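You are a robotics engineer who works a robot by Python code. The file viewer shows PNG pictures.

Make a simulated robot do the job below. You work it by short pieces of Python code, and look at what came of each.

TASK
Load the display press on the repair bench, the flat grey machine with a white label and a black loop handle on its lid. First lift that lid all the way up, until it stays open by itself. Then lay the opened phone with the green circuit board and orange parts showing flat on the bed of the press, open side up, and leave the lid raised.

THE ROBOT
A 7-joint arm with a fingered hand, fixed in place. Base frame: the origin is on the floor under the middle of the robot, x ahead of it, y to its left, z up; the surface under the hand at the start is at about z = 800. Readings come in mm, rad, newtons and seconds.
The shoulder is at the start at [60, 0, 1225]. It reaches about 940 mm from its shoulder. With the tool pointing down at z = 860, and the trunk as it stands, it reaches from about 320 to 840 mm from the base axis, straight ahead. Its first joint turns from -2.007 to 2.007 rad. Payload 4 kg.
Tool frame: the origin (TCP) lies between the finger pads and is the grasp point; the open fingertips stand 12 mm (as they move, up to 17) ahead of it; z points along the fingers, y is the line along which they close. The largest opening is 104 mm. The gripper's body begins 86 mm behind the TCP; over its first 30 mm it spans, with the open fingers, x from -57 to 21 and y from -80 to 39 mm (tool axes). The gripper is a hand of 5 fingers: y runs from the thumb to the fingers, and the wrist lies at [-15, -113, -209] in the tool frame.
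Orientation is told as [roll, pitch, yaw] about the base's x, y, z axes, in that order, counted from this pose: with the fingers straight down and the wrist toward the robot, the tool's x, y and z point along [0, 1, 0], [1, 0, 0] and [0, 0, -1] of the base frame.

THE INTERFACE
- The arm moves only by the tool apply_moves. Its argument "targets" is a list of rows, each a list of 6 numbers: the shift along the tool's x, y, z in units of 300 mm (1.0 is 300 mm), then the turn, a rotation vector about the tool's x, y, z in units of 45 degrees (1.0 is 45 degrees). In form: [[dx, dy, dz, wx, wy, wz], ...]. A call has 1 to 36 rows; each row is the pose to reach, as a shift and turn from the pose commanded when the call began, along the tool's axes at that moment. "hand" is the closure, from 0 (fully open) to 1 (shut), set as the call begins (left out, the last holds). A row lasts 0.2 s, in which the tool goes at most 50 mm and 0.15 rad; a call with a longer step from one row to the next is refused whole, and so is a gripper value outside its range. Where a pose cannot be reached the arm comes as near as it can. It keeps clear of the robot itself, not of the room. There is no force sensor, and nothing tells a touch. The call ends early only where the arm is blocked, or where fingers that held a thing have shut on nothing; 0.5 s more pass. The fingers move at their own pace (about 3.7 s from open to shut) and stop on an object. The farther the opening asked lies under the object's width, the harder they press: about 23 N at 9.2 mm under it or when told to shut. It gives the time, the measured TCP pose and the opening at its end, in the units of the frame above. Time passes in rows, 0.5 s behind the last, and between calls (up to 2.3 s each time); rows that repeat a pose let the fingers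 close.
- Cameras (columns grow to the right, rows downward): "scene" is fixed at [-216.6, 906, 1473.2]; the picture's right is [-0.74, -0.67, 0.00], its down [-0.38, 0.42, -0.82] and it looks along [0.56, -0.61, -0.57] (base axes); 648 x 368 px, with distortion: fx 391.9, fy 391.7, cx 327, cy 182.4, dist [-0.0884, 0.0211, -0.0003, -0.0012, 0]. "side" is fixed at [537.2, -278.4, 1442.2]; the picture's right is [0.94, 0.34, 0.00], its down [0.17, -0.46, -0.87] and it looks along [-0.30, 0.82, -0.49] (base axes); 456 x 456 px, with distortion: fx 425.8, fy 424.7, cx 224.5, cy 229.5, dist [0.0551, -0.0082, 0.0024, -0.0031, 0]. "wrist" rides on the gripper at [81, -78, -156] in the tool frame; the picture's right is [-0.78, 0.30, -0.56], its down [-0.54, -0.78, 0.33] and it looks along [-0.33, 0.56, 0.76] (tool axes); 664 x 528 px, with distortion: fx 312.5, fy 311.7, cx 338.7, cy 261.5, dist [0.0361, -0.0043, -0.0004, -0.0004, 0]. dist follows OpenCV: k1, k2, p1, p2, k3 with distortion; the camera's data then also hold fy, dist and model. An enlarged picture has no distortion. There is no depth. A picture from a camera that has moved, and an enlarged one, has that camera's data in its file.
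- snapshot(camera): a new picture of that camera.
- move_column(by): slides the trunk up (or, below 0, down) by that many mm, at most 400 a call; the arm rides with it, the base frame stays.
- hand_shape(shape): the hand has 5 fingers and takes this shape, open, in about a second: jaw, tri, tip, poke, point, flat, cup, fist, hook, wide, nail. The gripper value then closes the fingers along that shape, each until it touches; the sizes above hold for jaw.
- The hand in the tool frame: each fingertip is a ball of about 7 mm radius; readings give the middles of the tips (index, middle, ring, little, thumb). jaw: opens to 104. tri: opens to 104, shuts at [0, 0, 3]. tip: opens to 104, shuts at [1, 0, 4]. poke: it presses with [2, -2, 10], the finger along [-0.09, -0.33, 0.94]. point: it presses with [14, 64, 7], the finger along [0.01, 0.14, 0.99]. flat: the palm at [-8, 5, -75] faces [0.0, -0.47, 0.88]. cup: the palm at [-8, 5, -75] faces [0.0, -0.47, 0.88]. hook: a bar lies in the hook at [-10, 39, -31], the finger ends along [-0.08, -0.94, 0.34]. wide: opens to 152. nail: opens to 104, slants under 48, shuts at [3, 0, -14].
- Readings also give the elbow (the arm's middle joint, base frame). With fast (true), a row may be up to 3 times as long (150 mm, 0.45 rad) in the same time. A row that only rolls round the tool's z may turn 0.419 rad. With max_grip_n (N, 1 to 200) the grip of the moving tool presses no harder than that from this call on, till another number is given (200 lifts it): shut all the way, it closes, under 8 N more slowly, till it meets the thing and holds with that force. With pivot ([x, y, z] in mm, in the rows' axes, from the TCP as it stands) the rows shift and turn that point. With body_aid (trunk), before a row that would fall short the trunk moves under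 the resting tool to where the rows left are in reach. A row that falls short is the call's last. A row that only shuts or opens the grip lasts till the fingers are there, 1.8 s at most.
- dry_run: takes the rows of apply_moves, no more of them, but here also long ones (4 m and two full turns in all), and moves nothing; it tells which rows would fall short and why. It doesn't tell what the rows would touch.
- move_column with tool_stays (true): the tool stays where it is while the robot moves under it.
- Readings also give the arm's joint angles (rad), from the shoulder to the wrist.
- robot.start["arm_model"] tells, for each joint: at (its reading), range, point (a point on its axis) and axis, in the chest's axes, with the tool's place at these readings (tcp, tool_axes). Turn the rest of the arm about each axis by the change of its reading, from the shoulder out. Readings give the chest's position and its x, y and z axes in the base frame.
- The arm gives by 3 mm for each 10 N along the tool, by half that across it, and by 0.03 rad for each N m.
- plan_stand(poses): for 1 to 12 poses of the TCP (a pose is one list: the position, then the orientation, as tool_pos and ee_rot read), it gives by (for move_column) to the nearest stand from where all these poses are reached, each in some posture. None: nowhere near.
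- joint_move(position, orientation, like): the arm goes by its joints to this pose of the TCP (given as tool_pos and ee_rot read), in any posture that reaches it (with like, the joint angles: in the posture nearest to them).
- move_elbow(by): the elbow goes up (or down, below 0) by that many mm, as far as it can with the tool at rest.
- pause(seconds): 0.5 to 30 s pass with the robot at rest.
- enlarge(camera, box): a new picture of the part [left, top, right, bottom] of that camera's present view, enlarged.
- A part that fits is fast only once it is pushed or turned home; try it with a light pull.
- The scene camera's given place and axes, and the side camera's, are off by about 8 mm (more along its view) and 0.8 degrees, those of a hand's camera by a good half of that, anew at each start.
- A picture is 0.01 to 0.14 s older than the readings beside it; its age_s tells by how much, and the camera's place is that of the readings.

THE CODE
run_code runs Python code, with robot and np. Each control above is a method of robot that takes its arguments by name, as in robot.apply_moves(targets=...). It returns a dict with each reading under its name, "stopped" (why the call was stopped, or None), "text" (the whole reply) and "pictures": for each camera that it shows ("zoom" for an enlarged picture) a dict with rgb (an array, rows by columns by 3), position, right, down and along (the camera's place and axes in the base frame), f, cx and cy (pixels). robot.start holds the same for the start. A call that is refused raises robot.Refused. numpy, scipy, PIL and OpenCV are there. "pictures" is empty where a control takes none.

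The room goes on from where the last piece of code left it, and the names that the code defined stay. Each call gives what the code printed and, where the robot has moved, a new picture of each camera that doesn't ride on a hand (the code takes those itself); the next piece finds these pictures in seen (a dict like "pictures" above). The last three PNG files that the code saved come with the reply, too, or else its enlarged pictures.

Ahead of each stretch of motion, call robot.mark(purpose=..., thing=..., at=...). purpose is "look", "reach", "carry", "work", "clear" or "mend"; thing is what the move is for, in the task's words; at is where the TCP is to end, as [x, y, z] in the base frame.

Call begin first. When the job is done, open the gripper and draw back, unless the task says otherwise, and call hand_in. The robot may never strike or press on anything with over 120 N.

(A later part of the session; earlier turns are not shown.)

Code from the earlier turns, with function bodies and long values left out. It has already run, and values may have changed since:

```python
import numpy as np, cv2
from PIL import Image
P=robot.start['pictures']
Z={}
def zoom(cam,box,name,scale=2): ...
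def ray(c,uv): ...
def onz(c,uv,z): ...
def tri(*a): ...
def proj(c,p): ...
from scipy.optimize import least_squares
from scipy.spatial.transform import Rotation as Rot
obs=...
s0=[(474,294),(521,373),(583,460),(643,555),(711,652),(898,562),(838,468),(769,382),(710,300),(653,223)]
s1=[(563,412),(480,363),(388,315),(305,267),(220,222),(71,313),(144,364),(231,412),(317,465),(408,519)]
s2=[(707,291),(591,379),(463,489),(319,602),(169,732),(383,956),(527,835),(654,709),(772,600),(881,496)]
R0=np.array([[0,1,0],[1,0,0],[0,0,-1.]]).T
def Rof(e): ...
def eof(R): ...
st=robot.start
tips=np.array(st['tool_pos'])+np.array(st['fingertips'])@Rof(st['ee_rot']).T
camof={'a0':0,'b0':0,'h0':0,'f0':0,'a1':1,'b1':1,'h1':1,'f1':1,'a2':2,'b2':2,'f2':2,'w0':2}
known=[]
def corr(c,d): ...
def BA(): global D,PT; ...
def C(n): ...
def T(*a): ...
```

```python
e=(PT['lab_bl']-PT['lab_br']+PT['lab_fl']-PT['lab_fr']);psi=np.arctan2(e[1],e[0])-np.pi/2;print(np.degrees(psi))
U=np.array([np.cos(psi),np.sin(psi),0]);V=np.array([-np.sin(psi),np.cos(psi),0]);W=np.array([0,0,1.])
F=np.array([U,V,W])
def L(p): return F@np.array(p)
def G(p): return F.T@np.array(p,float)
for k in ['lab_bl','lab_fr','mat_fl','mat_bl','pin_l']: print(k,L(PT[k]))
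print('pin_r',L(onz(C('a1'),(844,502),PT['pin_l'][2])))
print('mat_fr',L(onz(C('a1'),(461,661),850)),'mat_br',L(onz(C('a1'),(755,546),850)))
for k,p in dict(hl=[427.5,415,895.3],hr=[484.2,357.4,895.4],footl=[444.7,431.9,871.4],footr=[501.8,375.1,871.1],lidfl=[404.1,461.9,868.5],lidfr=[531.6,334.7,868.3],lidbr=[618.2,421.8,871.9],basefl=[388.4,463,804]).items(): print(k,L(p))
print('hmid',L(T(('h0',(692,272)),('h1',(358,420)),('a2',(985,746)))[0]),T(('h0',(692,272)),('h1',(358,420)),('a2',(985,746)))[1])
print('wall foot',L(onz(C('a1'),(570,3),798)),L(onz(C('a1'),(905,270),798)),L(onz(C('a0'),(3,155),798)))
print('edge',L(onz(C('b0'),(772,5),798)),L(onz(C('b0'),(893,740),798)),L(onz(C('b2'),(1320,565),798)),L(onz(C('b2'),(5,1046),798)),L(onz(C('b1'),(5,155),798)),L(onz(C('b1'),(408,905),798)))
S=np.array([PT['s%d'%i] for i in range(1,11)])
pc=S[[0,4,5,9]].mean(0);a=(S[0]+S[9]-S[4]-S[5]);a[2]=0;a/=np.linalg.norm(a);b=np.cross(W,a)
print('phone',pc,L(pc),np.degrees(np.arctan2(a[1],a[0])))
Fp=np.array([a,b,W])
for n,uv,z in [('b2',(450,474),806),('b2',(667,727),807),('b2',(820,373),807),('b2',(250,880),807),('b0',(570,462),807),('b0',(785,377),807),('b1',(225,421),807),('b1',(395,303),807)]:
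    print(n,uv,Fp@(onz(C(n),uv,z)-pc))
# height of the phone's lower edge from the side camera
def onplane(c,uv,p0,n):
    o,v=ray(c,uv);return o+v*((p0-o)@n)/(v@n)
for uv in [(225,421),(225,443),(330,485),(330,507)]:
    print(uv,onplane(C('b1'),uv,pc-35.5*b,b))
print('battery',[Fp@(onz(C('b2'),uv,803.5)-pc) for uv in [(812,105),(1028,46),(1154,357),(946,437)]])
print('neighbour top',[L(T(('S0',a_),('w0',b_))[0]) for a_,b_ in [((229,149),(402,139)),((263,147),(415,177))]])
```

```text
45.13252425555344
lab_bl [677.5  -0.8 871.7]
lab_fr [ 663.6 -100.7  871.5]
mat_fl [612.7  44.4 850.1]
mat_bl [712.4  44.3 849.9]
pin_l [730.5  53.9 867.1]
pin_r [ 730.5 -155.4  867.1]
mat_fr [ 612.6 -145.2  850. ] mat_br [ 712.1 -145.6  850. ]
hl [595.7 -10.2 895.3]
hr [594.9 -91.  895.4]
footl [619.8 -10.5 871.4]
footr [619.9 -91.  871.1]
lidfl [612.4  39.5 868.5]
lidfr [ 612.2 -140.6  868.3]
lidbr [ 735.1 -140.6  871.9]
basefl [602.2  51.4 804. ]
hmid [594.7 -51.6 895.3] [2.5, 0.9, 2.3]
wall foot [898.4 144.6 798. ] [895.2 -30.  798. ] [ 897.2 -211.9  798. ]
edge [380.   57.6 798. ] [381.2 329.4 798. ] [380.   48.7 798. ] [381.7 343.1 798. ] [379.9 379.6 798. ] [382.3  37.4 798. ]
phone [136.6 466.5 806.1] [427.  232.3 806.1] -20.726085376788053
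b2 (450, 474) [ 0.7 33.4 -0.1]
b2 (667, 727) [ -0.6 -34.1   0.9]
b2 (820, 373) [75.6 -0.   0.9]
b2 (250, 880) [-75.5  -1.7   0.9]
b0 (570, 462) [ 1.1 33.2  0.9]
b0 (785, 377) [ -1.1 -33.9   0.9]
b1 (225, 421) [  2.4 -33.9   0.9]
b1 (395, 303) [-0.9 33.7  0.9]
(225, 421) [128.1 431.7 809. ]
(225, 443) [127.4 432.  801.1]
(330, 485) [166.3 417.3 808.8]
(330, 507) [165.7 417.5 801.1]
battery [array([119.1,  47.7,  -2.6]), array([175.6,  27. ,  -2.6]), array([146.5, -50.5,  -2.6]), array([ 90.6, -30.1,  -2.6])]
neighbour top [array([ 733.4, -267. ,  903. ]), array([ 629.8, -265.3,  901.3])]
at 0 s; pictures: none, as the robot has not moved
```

```python
p,r=T(('S0',(154,156)),('S1',(431,246)),('w0',(344,43)));print('plug',L(p),r)
p,r=T(('S0',(280,32)),('w0',(583,135)));print('lamp',L(p),r)
from scipy.spatial.transform import Slerp
def Rtool(yaw,th):
    h=np.array([np.cos(yaw),np.sin(yaw),0]);x=np.cross(W,h)
    y=h*np.cos(th)+W*np.sin(th);z=h*np.sin(th)-W*np.cos(th)
    return np.array([x,y,z]).T
cmd=[np.array(st['tool_pos'],float),Rof(st['ee_rot'])]
def rows_of(poses,base=None):
    p0,R0_=base or cmd
    return [list(R0_.T@(p-p0)/300)+list(Rot.from_matrix(R0_.T@R).as_rotvec()/(np.pi/4)) for p,R in poses]
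HU,HZ=730.5,867.0; BU,BV,BZ=595.0,-50.5,895.3
def bar(al):
    du,dz=BU-HU,BZ-HZ;c,s=np.cos(al),np.sin(al)
    return np.array([HU+du*c+dz*s,BV,HZ-du*s+dz*c])
def lidpose(al_deg,depth=1.0):
    th=np.radians(50-0.52*al_deg);R=Rtool(psi,th)
    return G(bar(np.radians(al_deg)))+R@np.array([2,0,depth]),R
g=lidpose(0);pre=(g[0]-g[1][:,2]*50,g[1])
Rp=Rtool(np.arctan2(b[1],b[0]),0)
test=[pre,g]+[lidpose(x) for x in (20,40,60,80,95,110)]+[(G([790,-50,1040]),Rtool(psi,0)),(pc+[0,0,70],Rp),(pc+[0,0,5],Rp),(G([640,-50,920]),Rtool(psi,0)),(G([660,-50,862]),Rtool(psi,0))]
for p,R in test: print(L(p),'wrist',L(p+R@[-15,-113,-209]))
print(robot.dry_run(targets=rows_of(test))['text'])
zoom('side',[385,205,456,330],'p1');zoom('scene',[125,125,225,235],'p0')
```

```text
plug [880.2 -79.8 988.4] [1.5, 0.1, 1.4]
lamp [ 568.7 -519.2 1175.1] [1.3, 1.3]
[557.5 -48.5 926.8] wrist [324.7 -63.5 974.6]
[595.8 -48.5 894.7] wrist [363.  -63.5 942.4]
[613.5 -48.5 939.2] wrist [ 393.2  -63.5 1028.2]
[645.4 -48.5 974.9] wrist [ 444.8  -63.5 1102.2]
[687.6 -48.5 997.5] wrist [ 513.3  -63.5 1159. ]
[ 735.   -48.5 1004.4] wrist [ 592.7  -63.5 1194.6]
[770.5 -48.5 998.5] wrist [ 655.3  -63.5 1206.3]
[803.3 -48.5 983.7] wrist [ 717.4  -63.5 1205.2]
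[ 790.  -50. 1040.] wrist [ 677.  -65. 1249.]
[427.  232.3 876.1] wrist [ 330.   172.4 1085.1]
[427.  232.3 811.1] wrist [ 330.   172.4 1020.1]
[640. -50. 920.] wrist [ 527.  -65. 1129.]
[660. -50. 862.] wrist [ 547.  -65. 1071.]
would fall short: row 1, 2, 3, 4, 5, 6 (row 1: joint 5, 7 at its end (1 is at the shoulder); short by 81.0 mm and 0.227 rad; another posture of the arm reaches the last pose; with body_aid the robot looks for a place from which the rows are in reach)
fingertips at the last pose, as now bent (base frame): [[538.0, 478.0, 859.0], [551.0, 466.0, 858.0], [563.0, 454.0, 862.0], [572.0, 442.0, 881.0], [460.0, 390.0, 860.0]]
at 0 s; pictures: scene, side, p1.png, p0.png
```

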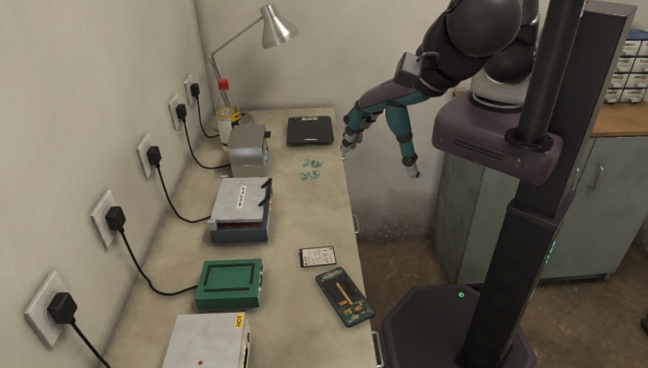

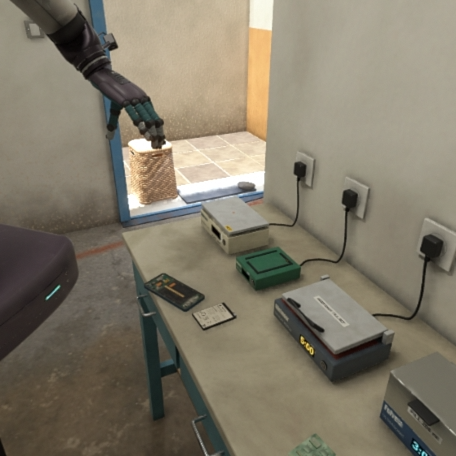

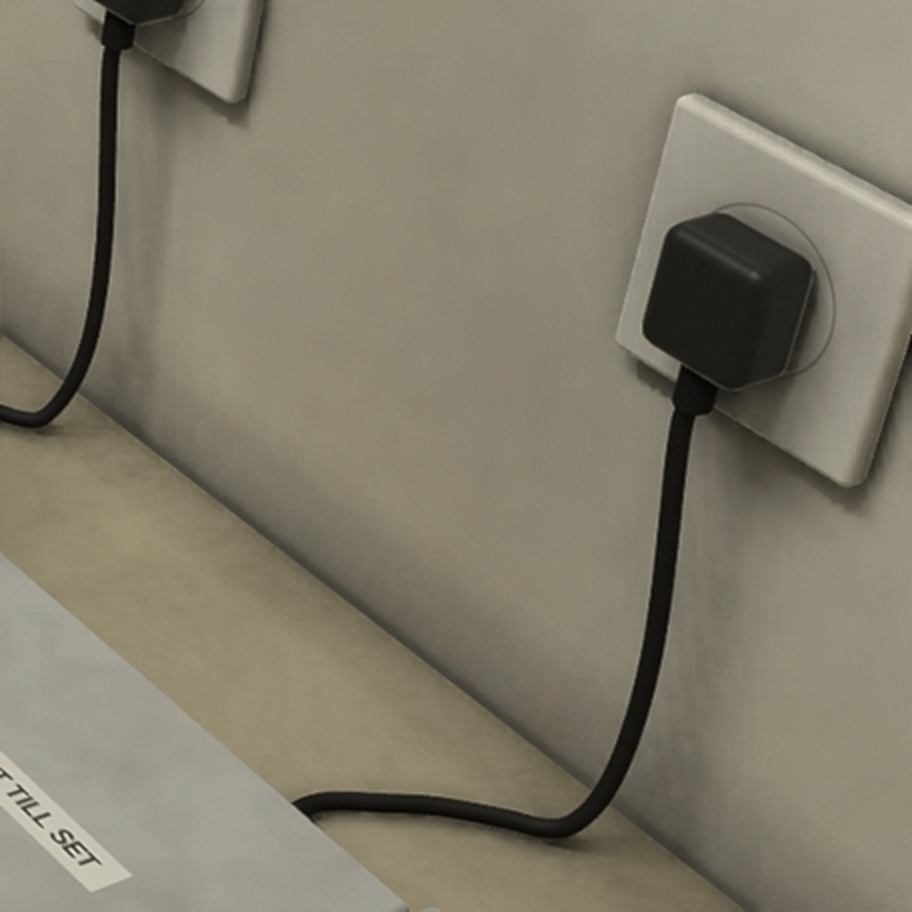

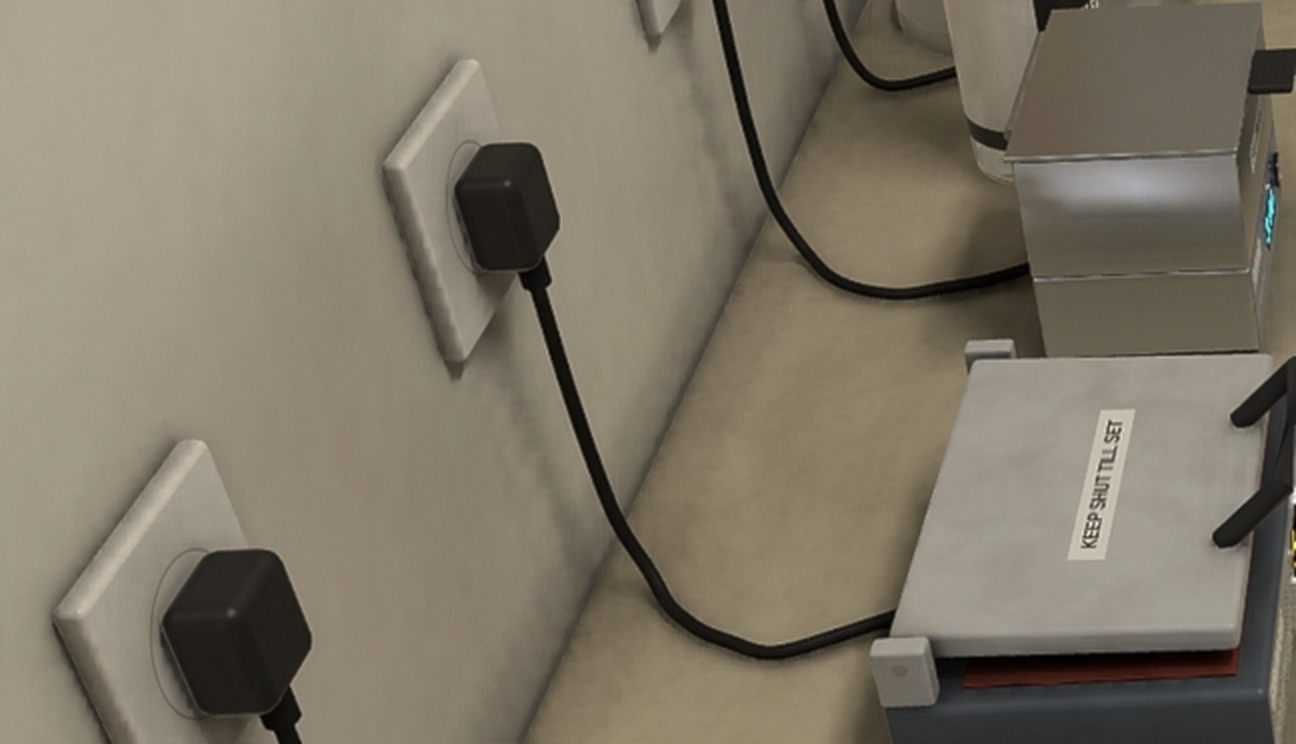

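```python
am=st['arm_model'];q0=np.array(am['at']);rng=np.array(am['range']);AP=np.array(am['point']);AX=np.array(am['axis']);AX/=np.linalg.norm(AX,axis=1)[:,None]
def fk(q,chest):
    R=np.eye(3);t=np.zeros(3);pts=[];axs=[]
    for i in range(7):
        pts.append(R@AP[i]+t+chest);axs.append(R@AX[i])
        Ri=Rot.from_rotvec(AX[i]*(q[i]-q0[i])).as_matrix()
        t=t+R@(AP[i]-Ri@AP[i]);R=R@Ri
    return R@np.array(am['tcp'])+t+chest,R@np.array(am['tool_axes']).T,np.array(pts),np.array(axs)
def track(poses,q,chest):
    out=[];q=np.array(q,float)
    for p,R in poses:
        for it in range(60):
            pp,RR,pts,axs=fk(q,chest)
            e=np.r_[(p-pp)/300,Rot.from_matrix(R@RR.T).as_rotvec()]
            if np.linalg.norm(e)<1e-4:break
            J=np.vstack([np.cross(axs,pp-pts).T/300,axs.T])
            dq=J.T@np.linalg.solve(J@J.T+1e-3*np.eye(6),e);dq*=min(1,.1/abs(dq).max())
            q=np.clip(q+dq,rng[:,0],rng[:,1])
        out.append((q.copy(),np.linalg.norm(e),pts))
    return out
def line(A,B,n):
    sl=Slerp([0,1],Rot.from_matrix([A[1],B[1]]))
    return [(A[0]+(B[0]-A[0])*s,sl(s).as_matrix()) for s in np.linspace(0,1,n+1)[1:]]
def lidpose(al_deg,th0=35,th1=-5,depth=1.0):
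    th=np.radians(th0+(th1-th0)*al_deg/105);R=Rtool(psi,th)
    return G(bar(np.radians(al_deg)))+R@np.array([2,0,depth]),R
chest=np.array(st['chest position'])
for th0 in (20,30,35,40,45):
    g=lidpose(0,th0);pre=(g[0]-g[1][:,2]*50,g[1])
    path=line(cmd,pre,14)+line(pre,g,3)+[lidpose(x,th0) for x in range(10,111,10)]
    print(th0,robot.dry_run(targets=rows_of(path))['text'].split('\n')[0])
    o=track(path,q0,chest)
    for i in (13,16,20,27): print('   ',np.round(o[i][0],2).tolist(),round(o[i][1],3),L(o[i][2][3]))
```

```text
20 would fall short: row 15, 16, 17 (row 15: joint 5 at its end (1 is at the shoulder); short by 9.0 mm and 0.0 rad; another posture of the arm reaches the last pose; with body_aid the robot looks for a place from which the rows are in reach)
    [0.03, 1.25, 0.88, 2.0, -2.86, 0.82, 2.09] 0.077 [ 269.2 -283.6 1337.8]
    [0.24, 1.78, 1.19, 1.88, -2.86, 0.89, 1.48] 0.11 [ 220.1 -334.9 1152.3]
    [0.09, 1.49, 1.31, 1.72, -2.33, 0.85, 1.23] 0.0 [ 265.4 -310.7 1251.9]
    [-0.47, 1.56, 1.43, 0.58, -1.6, 0.98, 0.31] 0.0 [ 375.2 -151.3 1227.7]
30 would fall short: row 13, 14, 15, 16, 17, 18, 19, 20 (row 13: joint 5, 7 at its end (1 is at the shoulder); short by 32.0 mm and 0.07 rad; another posture of the arm reaches the last pose; with body_aid the robot looks for a place from which the rows are in reach)
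    [-0.61, 1.01, 0.12, 2.08, -2.86, 1.1, 3.0] 0.407 [ 334.6  -94.3 1410.5]
    [-0.65, 1.15, 0.08, 1.94, -2.86, 1.09, 3.0] 0.401 [ 358.7  -85.5 1368.7]
    [-0.19, 1.04, 0.72, 1.77, -2.7, 0.54, 2.15] 0.0 [ 292.5 -212.8 1400.4]
    [-0.94, 1.39, -0.75, 0.56, -2.23, -0.82, 2.84] 0.0 [ 383.    11.5 1286.5]
35 would fall short: row 13, 14, 15, 16, 17, 18, 19, 20, 21, 22 (row 13: joint 5, 7 at its end (1 is at the shoulder); short by 34.0 mm and 0.087 rad; another posture of the arm reaches the last pose; with body_aid the robot looks for a place from which the rows are in reach)
    [-0.67, 1.06, 0.05, 2.1, -2.86, 1.26, 3.0] 0.427 [ 346.3  -77.5 1395. ]
    [-0.7, 1.19, 0.03, 1.94, -2.86, 1.22, 3.0] 0.415 [ 366.4  -70.  1354.7]
    [-0.17, 1.07, 0.73, 1.8, -2.81, 0.6, 2.24] 0.0 [ 292.8 -219.1 1393.6]
    [-0.94, 1.39, -0.72, 0.55, -2.27, -0.82, 2.86] 0.0 [ 383.3    8.7 1287.1]
40 would fall short: row 12, 13, 14, 15, 16, 17, 18, 19, 20, 21, 22, 23 (row 12: joint 5, 7 at its end (1 is at the shoulder); short by 9.0 mm and 0.017 rad; another posture of the arm reaches the last pose; with body_aid the robot looks for a place from which the rows are in reach)
    [-0.73, 1.13, -0.01, 2.1, -2.86, 1.4, 3.0] 0.444 [ 357.7  -60.6 1375.9]
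    [-0.75, 1.24, -0.02, 1.93, -2.86, 1.35, 3.0] 0.427 [ 373.5  -55.5 1338.1]
    [-0.1, 1.14, 0.82, 1.82, -2.86, 0.68, 2.19] 0.021 [ 288.8 -243.6 1370.5]
    [-0.94, 1.41, -0.78, 0.54, -2.21, -0.84, 2.85] 0.0 [ 383.7   11.7 1282.3]
45 would fall short: row 12, 13, 14, 15, 16, 17, 18, 19, 20, 21, 22, 23, 24 (row 12: joint 5, 7 at its end (1 is at the shoulder); short by 12.0 mm and 0.035 rad; another posture of the arm reaches the last pose; with body_aid the robot looks for a place from which the rows are in reach)
    [-0.77, 1.2, -0.05, 2.08, -2.86, 1.54, 3.0] 0.454 [ 368.2  -46.8 1353.1]
    [-0.78, 1.3, -0.06, 1.91, -2.86, 1.47, 3.0] 0.434 [ 379.6  -43.9 1319.2]
    [-0.2, 1.08, 0.66, 1.84, -2.86, 0.73, 2.44] 0.177 [ 299.6 -210.5 1392.2]
    [-0.91, 1.39, -0.64, 0.53, -2.37, -0.82, 2.89] 0.0 [ 383.9    0.5 1289.6]
at 0 s; pictures: scene, side
```

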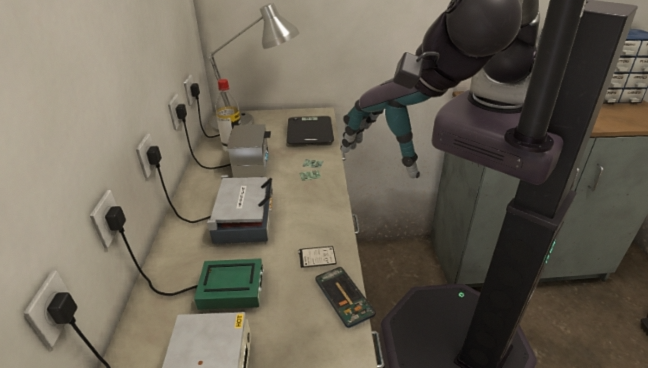

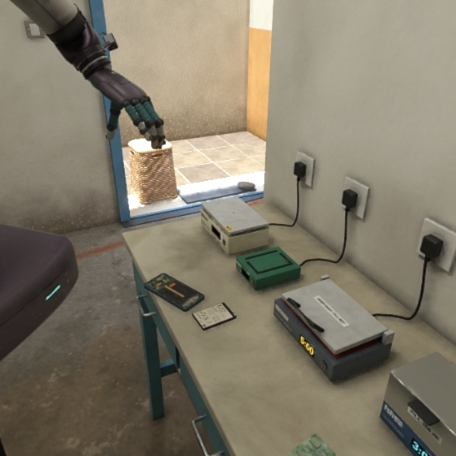

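```python
def fmt(q): return np.round(q,2).tolist()
Rp=Rtool(np.arctan2(b[1],b[0]),0)
def rest(th0,th1):
    g=lidpose(0,th0,th1);pre=(g[0]-g[1][:,2]*50,g[1])
    arc=[lidpose(x,th0,th1) for x in range(5,106,5)]
    up=(arc[-1][0]+[0,0,50],arc[-1][1]);ph=(pc+[0,0,70],Rp)
    return pre,line(pre,g,3)+arc+line(arc[-1],up,2)+line(up,ph,14)+line(ph,(G([660,-50,862]),Rtool(psi,0)),10)
for dz in (0,-100,-180):
  for th0 in (10,25,40):
    pre,r_=rest(th0,-5)
    path=line((cmd[0]+[0,0,dz],cmd[1]),pre,14)+r_
    o=track(path,q0,chest+[0,0,dz]);Q=np.array([x[0] for x in o])
    print(dz,th0,'err',round(max(x[1] for x in o),3),'min',fmt(Q.min(0)),'max',fmt(Q.max(0)),'step',round(abs(np.diff(Q,axis=0)).max(),2))
print('flipped')
for th0 in (30,40):
    pre,r_=rest(th0,-5)
    for seed in ([-.6,.9,.2,2,0,-1,0],[-.2,1.1,.7,2,.4,-1,-.6],[-1.2,1.1,-.7,2,-.4,-1,.6]):
        qg=track([pre],seed,chest)[0][0]
        o=track(r_,qg,chest);Q=np.array([x[0] for x in o])
        print(th0,fmt(qg),'err',round(max(x[1] for x in o),3),'min',fmt(Q.min(0)),'max',fmt(Q.max(0)),'step',round(abs(np.diff(Q,axis=0)).max(),2))
for th0 in (10,15):
    g=lidpose(0,th0,-10,8);pre=(g[0]-g[1][:,2]*50,g[1])
    path=line(cmd,pre,14)+line(pre,g,3)+[lidpose(x,th0,-10,8) for x in range(10,111,10)]
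    print(th0,robot.dry_run(targets=rows_of(path))['text'].split('\n')[0])
```

```text
0 10 err 0.0 min [-1.63, 0.42, -0.52, 0.71, -2.86, -0.77, 1.99] max [-0.33, 1.28, 0.49, 2.06, -0.76, 1.26, 2.86] step 0.35
0 25 err 0.35 min [-1.64, 0.42, -0.16, 0.71, -2.86, 0.54, 0.37] max [0.17, 1.59, 1.28, 2.17, -0.78, 1.27, 3.0] step 0.36
0 40 err 0.444 min [-1.65, 0.43, -0.17, 0.71, -2.86, 0.18, 0.31] max [-0.02, 1.36, 0.9, 2.23, -0.79, 1.4, 3.0] step 0.59
-100 10 err 0.0 min [-1.63, 0.35, -0.4, 0.6, -2.83, -0.94, 1.86] max [-0.45, 1.13, 0.35, 2.06, -0.75, 1.28, 2.97] step 0.37
-100 25 err 0.022 min [-1.64, 0.35, -0.16, 0.6, -2.86, 0.45, 0.26] max [0.16, 1.32, 1.17, 2.19, -0.77, 1.28, 3.0] step 0.49
-100 40 err 0.429 min [-1.65, 0.37, -0.16, 0.6, -2.86, 0.2, 0.24] max [0.09, 1.24, 1.04, 2.29, -0.79, 1.28, 3.0] step 0.44
-180 10 err 0.0 min [-1.63, 0.27, -0.33, 0.35, -1.6, -0.21, 0.1] max [-0.2, 1.15, 0.87, 2.06, -0.75, 1.29, 2.01] step 0.34
-180 25 err 0.001 min [-1.77, 0.26, -0.64, 0.35, -2.86, -1.19, 1.97] max [-0.11, 1.12, 0.75, 2.17, -0.77, 1.29, 3.0] step 0.54
-180 40 err 0.331 min [-1.65, 0.28, -0.18, 0.35, -2.86, 0.69, 0.14] max [0.29, 1.35, 1.42, 2.3, -0.78, 1.29, 3.0] step 0.48
flipped
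30 [-0.61, 1.02, 0.11, 2.05, -0.08, -1.08, -0.1] err 0.0 min [-1.48, 0.86, -0.06, 0.71, -0.13, -1.08, -0.11] max [-0.62, 1.24, 0.12, 2.0, 0.25, 0.71, 0.07] step 0.2
30 [-0.15, 1.17, 0.6, 2.05, -0.1, -1.04, -0.6] err 0.0 min [-1.1, 0.86, -0.56, 0.71, -0.14, -1.04, -0.87] max [-0.17, 1.3, 0.6, 2.0, 0.86, 0.77, -0.3] step 0.2
30 [-1.27, 1.16, -0.58, 2.05, -0.02, -1.11, 0.57] err 0.0 min [-1.95, 0.87, -0.6, 0.71, -1.27, -1.1, 0.27] max [-0.45, 1.33, 0.75, 2.0, 0.03, 0.81, 1.39] step 0.41
40 [-0.61, 1.15, 0.1, 2.05, -0.11, -1.39, -0.1] err 0.0 min [-1.49, 0.86, -0.07, 0.71, -0.14, -1.37, -0.1] max [-0.62, 1.26, 0.11, 2.0, 0.24, 0.71, 0.09] step 0.2
40 [-0.18, 1.28, 0.51, 2.05, -0.28, -1.3, -0.53] err 0.0 min [-1.07, 0.86, -0.52, 0.71, -0.3, -1.29, -0.79] max [-0.2, 1.38, 0.58, 2.0, 0.78, 0.76, -0.28] step 0.2
40 [-1.24, 1.27, -0.5, 2.05, 0.15, -1.38, 0.51] err 0.0 min [-1.95, 0.87, -0.6, 0.71, -1.18, -1.36, 0.26] max [-0.47, 1.38, 0.72, 2.0, 0.17, 0.8, 1.38] step 0.32
10 every row is in reach
15 every row is in reach
at 0 s; pictures: scene, side
```

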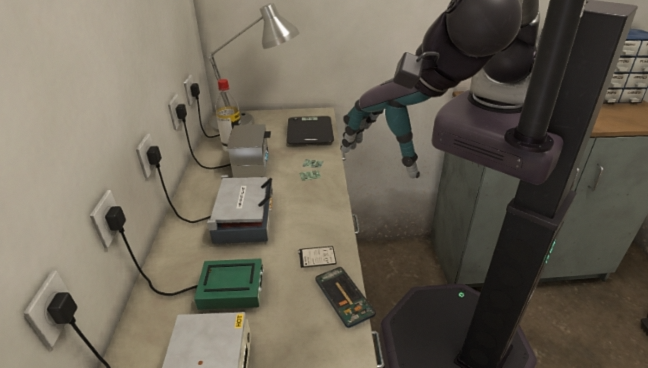

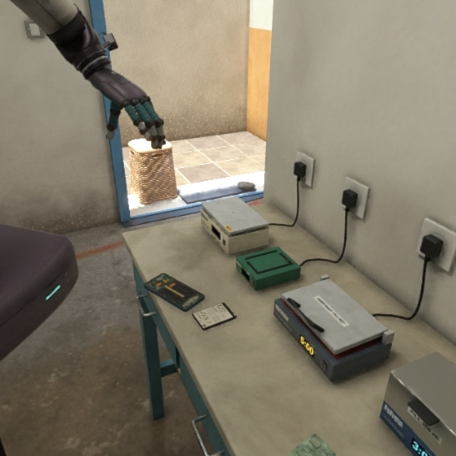

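```python
TH0,TH1=42,-5
g=lidpose(0,TH0,TH1);pre=(g[0]-g[1][:,2]*60,g[1])
qg=track([pre],[-.6,.9,.2,2,0,-1,0],chest)[0][0];print(fmt(qg))
def ease(n,k=0.25):
    t=(np.arange(n)+.5)/n;v=np.minimum(1,np.minimum(t,1-t)/k);v=np.sin(v*np.pi/2)
    return np.cumsum(v)/v.sum()
path=[fk(q0+(qg-q0)*s,chest)[:2] for s in ease(24)]
path=[(p,Rot.from_matrix(R).as_matrix()) for p,R in path];path[-1]=pre
def steps(path,base=None):
    A=[tuple(base or cmd)]+list(path)
    return max(np.linalg.norm(x[0]-y[0]) for x,y in zip(A,A[1:])),max(Rot.from_matrix(x[1].T@y[1]).magnitude() for x,y in zip(A,A[1:]))
for p,R in path[::2]: print(L(p),np.degrees(eof(R)))
print(steps(path))
tail=[g]+[lidpose(x,TH0,TH1) for x in range(10,111,10)]
print(robot.dry_run(targets=rows_of(path+tail))['text'])
```

```text
[-0.61, 1.16, 0.09, 2.08, -0.12, -1.46, -0.1]
[ 385.6  286.  1171.2] [-0.1  0.7  0.7]
[ 397.7  288.3 1138.4] [-1.2  5.3  6. ]
[ 416.2  288.9 1087.1] [-0.2 12.6 15.1]
[ 436.4  284.5 1037.3] [ 4.9 18.2 25.7]
[457.7 273.7 997.8] [12.5 19.3 35.8]
[481.4 254.7 968. ] [19.8 15.3 43.7]
[507.2 225.3 947. ] [24.5  7.3 48. ]
[532.6 183.5 933.6] [25.8 -3.2 48.9]
[553.7 128.4 927.2] [ 23.4 -15.1  47.4]
[565.3  61.2 927.3] [ 17.3 -26.9  45.3]
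[563.7  -4.1 932.8] [  8.2 -36.5  44.5]
[556.8 -43.3 938.3] [  1.1 -41.4  45. ]
(np.float64(35.10693661238624), 0.12505957558451147)
every row is in reach
fingertips at the last pose, as now bent (base frame): [[637.0, 579.0, 974.0], [650.0, 568.0, 973.0], [662.0, 556.0, 977.0], [673.0, 546.0, 996.0], [560.0, 493.0, 989.0]]
at 0 s; pictures: scene, side
```

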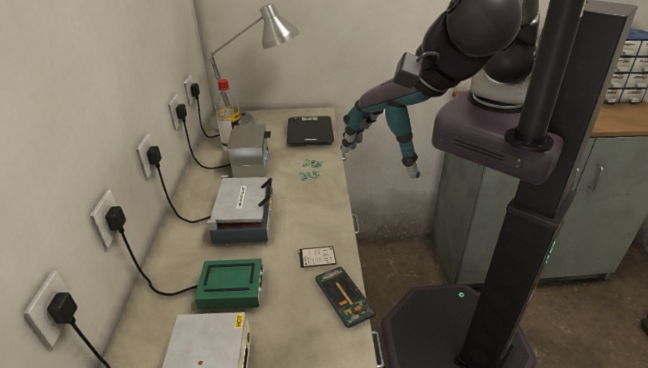

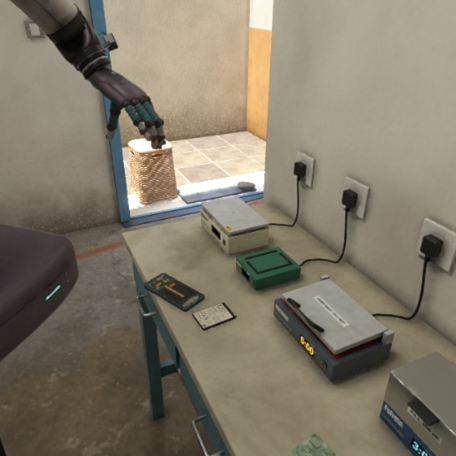

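```python
last=None
def go(path,**kw):
    global last
    r=robot.apply_moves(targets=rows_of(path),**kw)
    cmd[0],cmd[1]=np.array(path[-1][0],float),np.array(path[-1][1]);last=r
    print(r['text']);
    print('L',L(r['tool_pos']),'err(L)',L(np.array(r['tool_pos'])-cmd[0]),'rot err deg',np.degrees(Rot.from_matrix(cmd[1].T@Rof(r['ee_rot'])).as_rotvec()))
    return r
robot.mark(purpose='reach',thing='black loop handle on the lid of the display press',at=[float(x) for x in g[0]])
r=robot.hand_shape(shape='tri');print(r['text'])
d=robot.dry_run(targets=rows_of(path+tail))['text'];print(d)
if d.startswith('every row'):
    go(path,hand=0.65)
    Z['w1']=robot.snapshot(camera='wrist')['pictures']['wrist'];camof['w1']=2
    Image.fromarray(Z['w1']['rgb']).save('w1.png')
```

```text
time_s: 0.9
tool_pos: [68.1, 475.9, 1174.0]
ee_rot: [-0.002, 0.0, -0.001]
gripper_width: 102.1
shape: tri
fingertips: [[8.4, 58.2, 3.1], [-8.8, 59.1, 3.6], [-25.1, -7.0, -50.0], [-36.0, -9.7, -55.8], [0.5, -58.6, 2.4]]
joint angles: [-1.67, 0.466, 0.169, 1.566, -0.714, 1.374, 2.066]
elbow: [44.5, 158.1, 1537.3]
trunk travel left (down, up): [-805.0, 185.0]
chest position: [-0.4, 3.2, 1224.5]
chest axes: [[1.0, -0.0001, 0.0002], [0.0001, 1.0, -0.0021], [-0.0002, 0.0021, 1.0]]
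every row is in reach
fingertips at the last pose, as now bent (base frame): [[636.0, 581.0, 974.0], [649.0, 569.0, 973.0], [619.0, 516.0, 1034.0], [626.0, 508.0, 1041.0], [560.0, 493.0, 989.0]]
time_s: 7.0
tool_pos: [426.8, 360.5, 939.6]
ee_rot: [-0.004, -0.733, 0.793]
gripper_width: 37.0
shape: tri
fingertips: [[9.7, 25.5, 3.8], [-8.6, 25.1, 4.3], [-24.5, -6.8, -55.7], [-36.1, -7.5, -60.5], [0.1, -26.0, 3.4]]
joint angles: [-1.307, 1.323, -0.56, 2.08, 0.206, -1.44, 0.583]
elbow: [148.7, 327.8, 1311.3]
joints allow a turn about the tool's z of: [5.585, -1.92]
trunk travel left (down, up): [-805.0, 185.0]
chest position: [0.9, 3.0, 1224.8]
chest axes: [[1.0, 0.0, -0.0008], [0.0, 1.0, -0.0021], [0.0008, 0.0021, 1.0]]
L [556.6 -48.2 939.6] err(L) [1.1 0.3 0.5] rot err deg [ 0.  -0.  -0.2]
at 7 s; pictures: scene, side, w1.png
```

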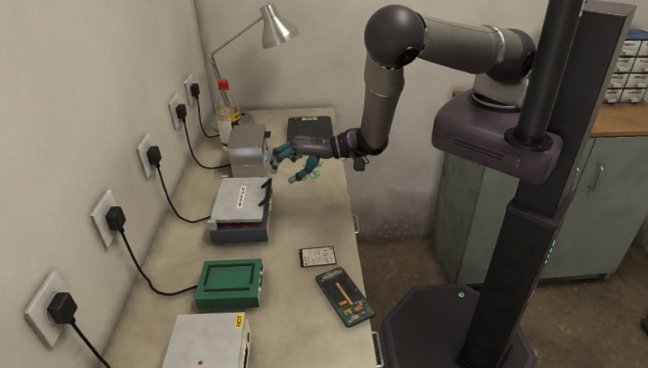

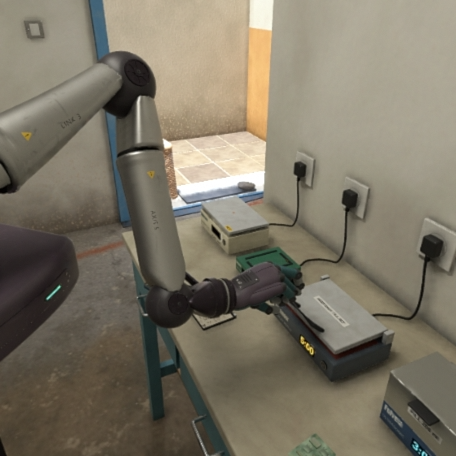

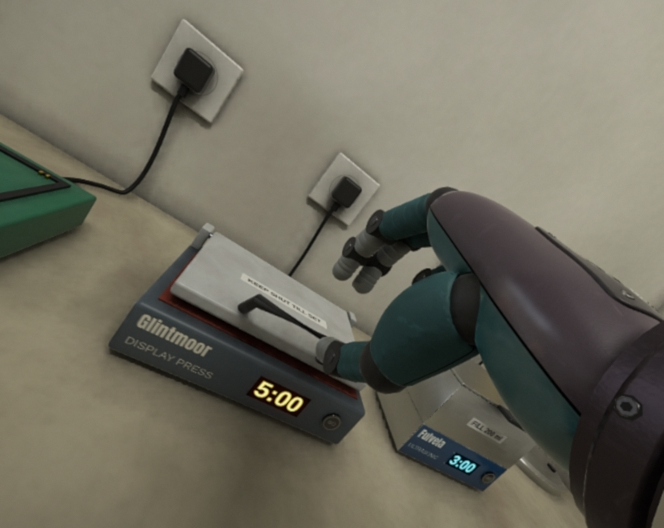

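```python
def tipsof(r): return np.array(r['tool_pos'])+np.array(r['fingertips'])@Rof(r['ee_rot']).T
def zz(cam,box,n,pts=(),balls=(),scale=2):
    zoom(cam,box,n,scale);camof[n]={'scene':0,'side':1,'wrist':2}[cam]
    c=C(n);im=Z[n]['rgb'].copy()
    for p in pts:
        uv=proj(c,p)[0];cv2.drawMarker(im,tuple(int(round(x)) for x in uv),(0,255,0),cv2.MARKER_CROSS,11,1)
    for t in balls:
        uv=proj(c,t)[0];r=7*c['f']/((t-c['position'])@c['along'])
        cv2.circle(im,tuple(int(round(x)) for x in uv),int(r),(255,0,0),1)
    Image.fromarray(im).save(n+'.png')
    if len(pts): print(n,proj(c,np.array(pts)).round().tolist())
    if len(balls): print(n,'balls',proj(c,np.array(balls)).round().tolist())
tp=tipsof(last)[[0,1,4]]
pp=[PT[k] for k in ['lab_bl','lab_fl','lab_br','lab_fr','mat_fl','mat_bl','pin_l']]+[G([BU,v,BZ]) for v in (-10,-50.5,-91)]
zz('wrist',[130,210,390,420],'c2',pp,tp)
zz('scene',[205,130,335,245],'c0',pp,tp)
zz('side',[250,250,400,390],'c1',pp,tp)
```

```text
c2 [[567.0, 311.0], [557.0, 341.0], [981.0, 555.0], [987.0, 592.0], [156.0, 434.0], [338.0, 211.0], [361.0, 95.0], [639.0, 444.0], [872.0, 576.0], [1079.0, 695.0]]
c2 balls [[1065.0, 278.0], [1168.0, 353.0], [1003.0, 676.0]]
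c0 [[433.0, 506.0], [470.0, 504.0], [466.0, 360.0], [499.0, 359.0], [597.0, 616.0], [332.0, 628.0], [271.0, 612.0], [642.0, 434.0], [649.0, 374.0], [655.0, 318.0]]
c0 balls [[676.0, 266.0], [679.0, 242.0], [783.0, 321.0]]
c1 [[419.0, 310.0], [386.0, 322.0], [606.0, 486.0], [571.0, 499.0], [190.0, 335.0], [417.0, 264.0], [447.0, 201.0], [240.0, 335.0], [308.0, 408.0], [383.0, 486.0]]
c1 balls [[257.0, 253.0], [290.0, 288.0], [161.0, 392.0]]
at 7 s; pictures: c2.png, c0.png, c1.png
```

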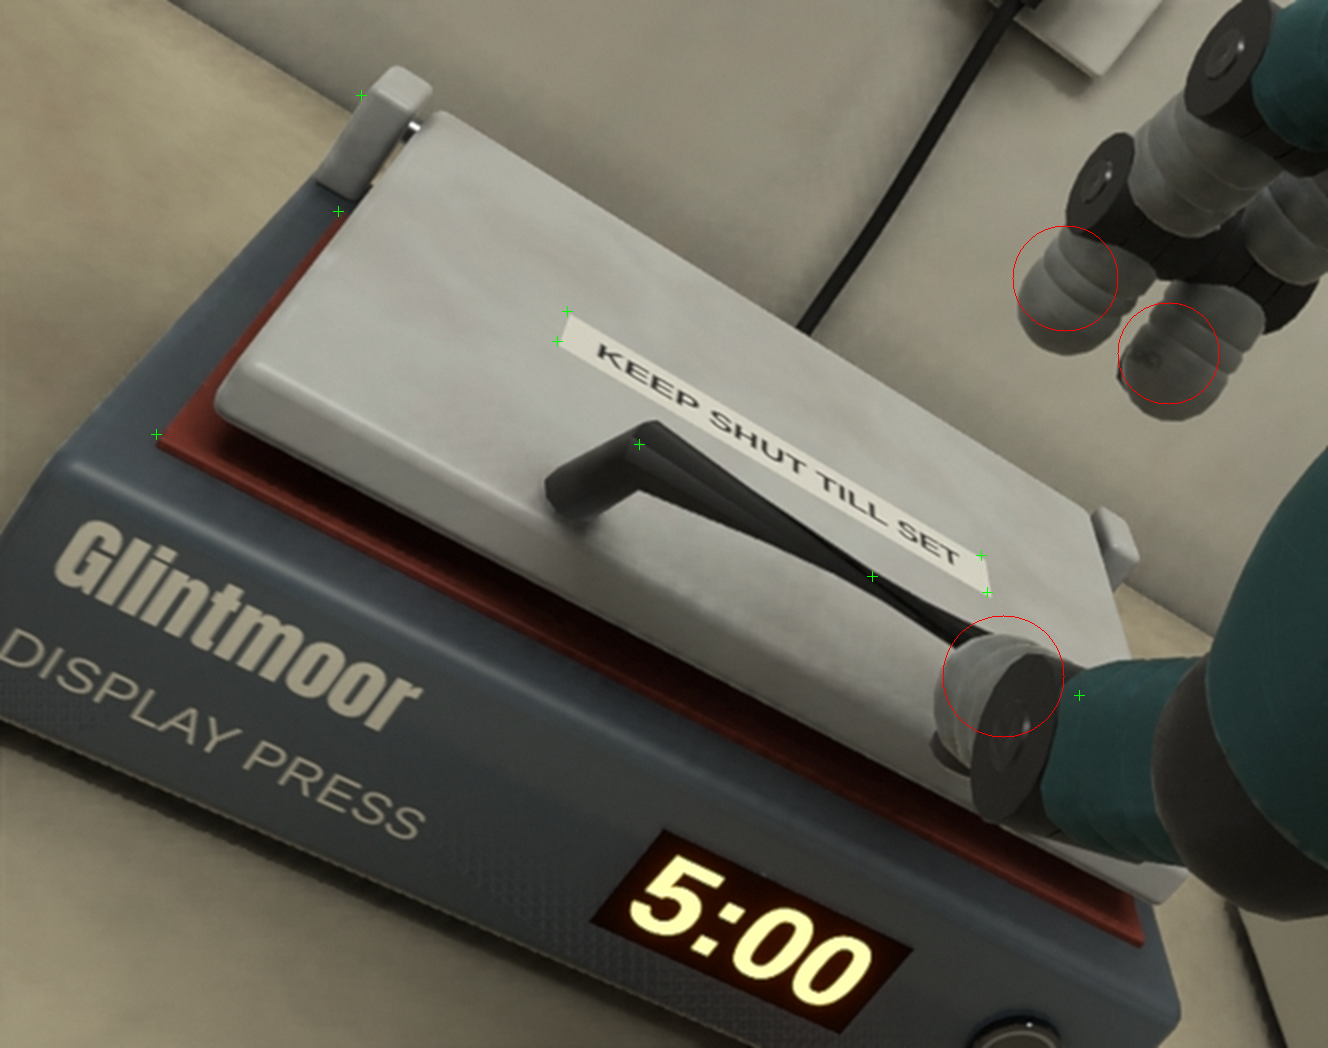

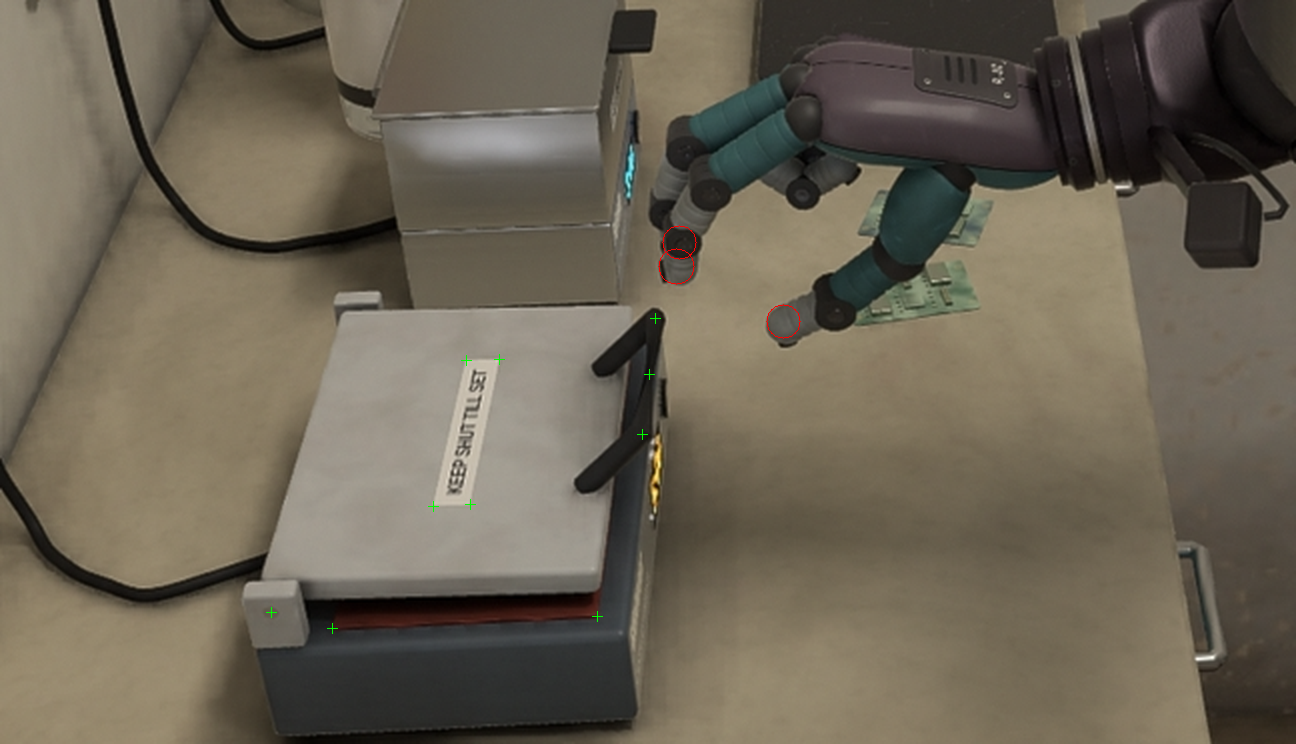

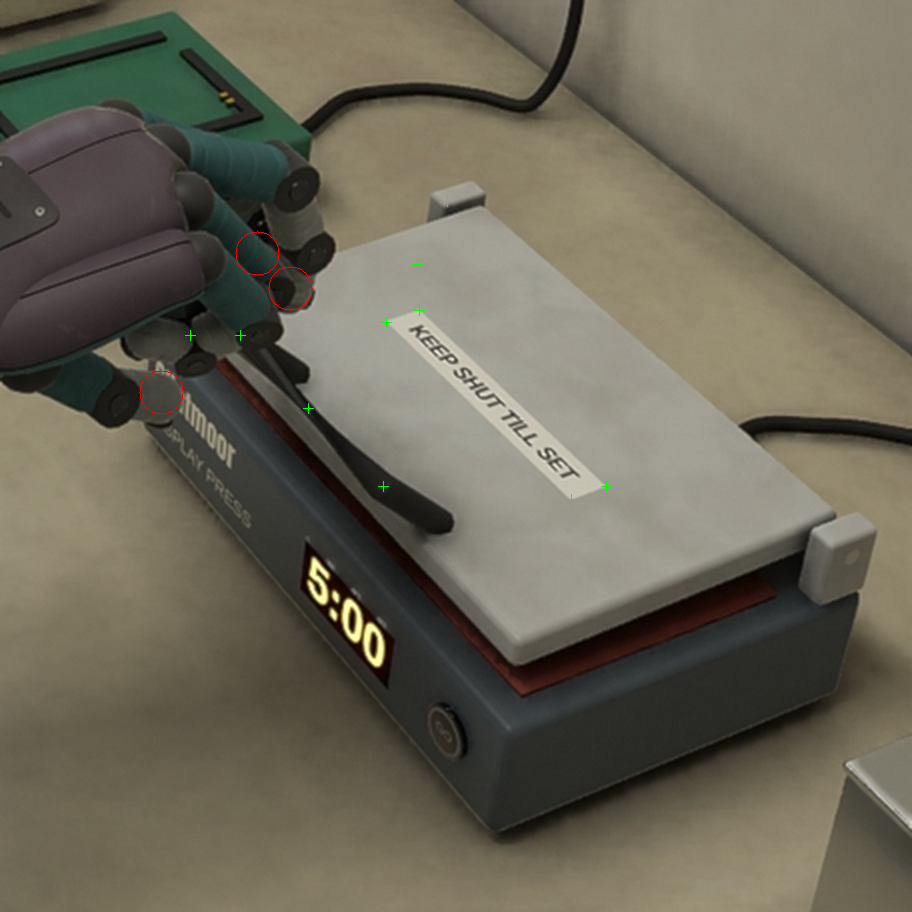

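```python
obs['lab_bl'].append(('c2',(568,315)));obs['lab_fl'].append(('c2',(558,346)));obs['lab_br'].append(('c2',(985,560)));obs['lab_fr'].append(('c2',(991,598)));obs['mat_fl'].append(('c2',(157,439)))
obs['mat_fr']=[('a1',(461,659)),('c2',(1143,942))]
obs['disp_tl']=[('a1',(214,484)),('c2',(665,829))]
obs['disp_br']=[('a1',(308,654)),('c2',(840,1033))]
obs['disp_tr']=[('a1',(315,598)),('c2',(913,949)),('a2',(989,849))]
obs['disp_bl']=[('a1',(207,540)),('c2',(591,920)),('a2',(756,912))]
for n,Ls in {'c2':[(1069,303),(1172,368),(995,694)],'c0':[(678,268),None,(784,324)],'c1':[None,(292,288),(161,397)]}.items():
    for t,uv in zip(tp,Ls):
        if uv: known.append((n,uv,t.copy()))
BA()
for n,uv,t in known:
    c=C(n);print(n,(proj(c,t)[0]-uv)*((t-c['position'])@c['along'])/c['f'])
for k in ['lab_bl','mat_fl','mat_fr','mat_bl','pin_l']: print(k,L(PT[k]))
for x in [(('a0',(893,245)),('a1',(136,247)),('a2',(832,754)),('c2',(645,452))),(('a0',(920,70)),('a1',(300,421)),('a2',(1146,736)))]:
    p,r=T(*x);print(L(p),r)
for n,r in (('w0',st),('w1',last)):
    R=Rof(r['ee_rot']);print(R.T@(Z[n]['position']-r['tool_pos']),np.round(R.T@Z[n]['along'],3).tolist())
```

```text
cost 23.58701502383377 218
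[[ 4.3 -3.3 12.5]
 [-1.7 -2.6  2.8]
 [-4.8  3.7  0.9]] [[ 0.4 -0.1  0.9]
 [-0.1  0.1 -0.1]
 [-0.5  0.1  0.1]]
lab_bl [478.6 478.7 872.6] [0.6 0.5 0.5]
lab_fl [468.9 468.8 872.3] [0.6 0.5 0.5]
lab_br [549.4 408.2 872.7] [0.7 0.5 0.5]
lab_fr [539.5 398.4 872.4] [0.7 0.5 0.5]
mat_fl [401.1 464.8 851.1] [0.5 0.5 0.6]
mat_bl [471.3 535.1 850.8] [1.3 0.7 1.3]
pin_l [477.2 554.6 868. ] [1.3 0.6 1.3]
bdot [263.3 453.6 804.5] [0.6 0.7 0.7]
gdot [228.9 416.7 804.9] [0.6 0.7 0.7]
s1 [211.6 469.4 807.2] [0.6 0.7 0.7]
s2 [181.7 481.8 807.1] [0.6 0.8 0.7]
s3 [148.6 493.2 807.2] [0.6 0.8 0.7]
s4 [116.4 505.9 807.1] [0.6 0.8 0.7]
s5 [ 83.7 517.1 807.3] [0.6 0.9 0.8]
s6 [ 64.4 463.1 807.2] [0.6 0.9 0.7]
s7 [ 94.7 449.4 807.2] [0.6 0.8 0.7]
s8 [127.2 438.4 807.3] [0.6 0.8 0.7]
s9 [158.7 426.2 807.2] [0.6 0.8 0.7]
s10 [190.6 414.3 807.1] [0.6 0.8 0.7]
mat_fr [534.8 331.1 851.4] [0.7 0.5 0.6]
disp_tl [459.7 388.6 838.3] [0.6 0.6 0.7]
disp_br [494.6 353.7 817. ] [0.7 0.6 0.7]
disp_tr [494.4 353.8 838. ] [0.7 0.5 0.6]
disp_bl [459.7 388.3 817.1] [0.6 0.5 0.7]
f0 [-0.1  0.8]
f0 [ 0.3 -0.3]
f0 [ 1.1 -0.7]
f0 [0.4 0.4]
f1 [-0.6 -0.1]
f1 [-0.3 -0.7]
f1 [-0.3 -0.1]
f1 [0.6 0.1]
f1 [0.4 0.4]
f2 [-1.   0.7]
f2 [0.  1.2]
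f2 [0.8 1.7]
f2 [0.1 0.6]
f2 [-0.2  0.9]
c2 [-0.5 -2.3]
c2 [-0.6 -1.1]
c2 [ 0.9 -0.8]
c0 [-0.9 -0.1]
c0 [-0.5 -0.2]
c1 [-0.3  0.1]
c1 [-0.  -1.4]
lab_bl [677.   -1.5 872.6]
mat_fl [612.4  43.6 851.1]
mat_fr [ 611.9 -145.4  851.4]
mat_bl [711.8  43.4 850.8]
pin_l [729.8  53.1 868. ]
[595.4 -11.  896. ] [1.3, 0.9, 0.7, 0.4]
[594.5 -91.4 896.3] [0.5, 0.5, 0.3]
[  80.9  -77.5 -156.4] [-0.333, 0.555, 0.763]
[  80.5  -80.7 -155.9] [-0.333, 0.557, 0.76]
at 7 s; pictures: none, as the robot has not moved
```

```python
Rs=Rof(st['ee_rot'])
MP=Rs.T@(Z['w0']['position']-st['tool_pos']);MB=Rs.T@np.array([Z['w0'][k] for k in('right','down','along')]).T
def tie(n,r):
    R=Rof(r['ee_rot']);c=Z[n]
    c.setdefault('given',{k:np.array(c[k]) for k in('position','right','down','along')})
    c['position']=np.array(r['tool_pos'])+R@MP;c['right'],c['down'],c['along']=(R@MB).T
r1=last
tie('c2',r1);tie('w1',r1)
BA()
for n,uv,t in known:
    c=C(n);print(n,(proj(c,t)[0]-uv)*((t-c['position'])@c['along'])/c['f'])
for k in ['lab_bl','mat_fl','mat_fr','mat_bl','pin_l']: print(k,L(PT[k]))
for x in [(('a0',(893,245)),('a1',(136,247)),('a2',(832,754)),('c2',(645,452))),(('a0',(920,70)),('a1',(300,421)),('a2',(1146,736)))]:
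    p,r=T(*x);print(L(p),r)
```

```text
cost 18.199120181899175 218
[[ 4.2 -2.8 10.2]
 [ 0.4 -2.6  3.8]
 [-5.2  5.1 -0.4]] [[ 0.4 -0.1  0.9]
 [-0.  -0.  -0.2]
 [-0.3  0.1  0.2]]
lab_bl [478.3 479.6 873.4] [0.6 0.5 0.5]
lab_fl [468.6 469.6 873.1] [0.6 0.5 0.5]
lab_br [549.1 409.1 873.6] [0.7 0.5 0.5]
lab_fr [539.3 399.2 873.3] [0.7 0.5 0.5]
mat_fl [400.9 465.6 851.7] [0.5 0.5 0.6]
mat_bl [471.2 536.  851.6] [1.3 0.7 1.3]
pin_l [477.1 555.5 868.8] [1.3 0.6 1.3]
bdot [263.  454.4 804.8] [0.6 0.7 0.7]
gdot [228.7 417.4 805. ] [0.6 0.7 0.7]
s1 [211.3 470.2 807.3] [0.6 0.7 0.7]
s2 [181.3 482.6 807.2] [0.6 0.8 0.7]
s3 [148.2 493.9 807.2] [0.6 0.8 0.7]
s4 [115.9 506.7 807.1] [0.6 0.8 0.7]
s5 [ 83.2 517.8 807.3] [0.6 0.9 0.8]
s6 [ 63.9 463.8 807.1] [0.6 0.9 0.7]
s7 [ 94.3 450.1 807.2] [0.6 0.8 0.7]
s8 [126.8 439.1 807.3] [0.6 0.8 0.7]
s9 [158.3 426.9 807.2] [0.6 0.8 0.7]
s10 [190.3 415.  807.2] [0.6 0.8 0.7]
mat_fr [534.8 331.9 852.5] [0.7 0.5 0.6]
disp_tl [459.7 389.2 839.2] [0.6 0.6 0.7]
disp_br [494.6 354.3 818. ] [0.7 0.6 0.7]
disp_tr [494.3 354.6 839. ] [0.7 0.5 0.6]
disp_bl [459.6 389.1 817.9] [0.6 0.5 0.7]
f0 [-0.2  0.8]
f0 [ 0.2 -0.3]
f0 [ 0.9 -0.5]
f0 [-0.   0.2]
f1 [-0.4  0.1]
f1 [-0.1 -0.5]
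f1 [-0.1  0.1]
f1 [0.7 0.2]
f1 [0.7 0.4]
f2 [-0.7 -0.1]
f2 [0.2 0.3]
f2 [0.9 0.8]
f2 [ 0.1 -0.4]
f2 [ 0.4 -0.6]
c2 [-0.5 -0.9]
c2 [-0.6  0.4]
c2 [0.6 0.6]
c0 [-0.5  0.2]
c0 [-0.2 -0. ]
c1 [-0.5  0.9]
c1 [-0.3 -0.5]
lab_bl [677.3  -0.7 873.4]
mat_fl [612.8  44.3 851.7]
mat_fr [ 612.5 -144.9  852.5]
mat_bl [712.3  44.1 851.6]
pin_l [730.3  53.8 868.8]
[595.7 -10.4 896.7] [1.3, 0.8, 0.7, 0.2]
[594.8 -90.9 897. ] [0.5, 0.4, 0.3]
at 7 s; pictures: none, as the robot has not moved
```

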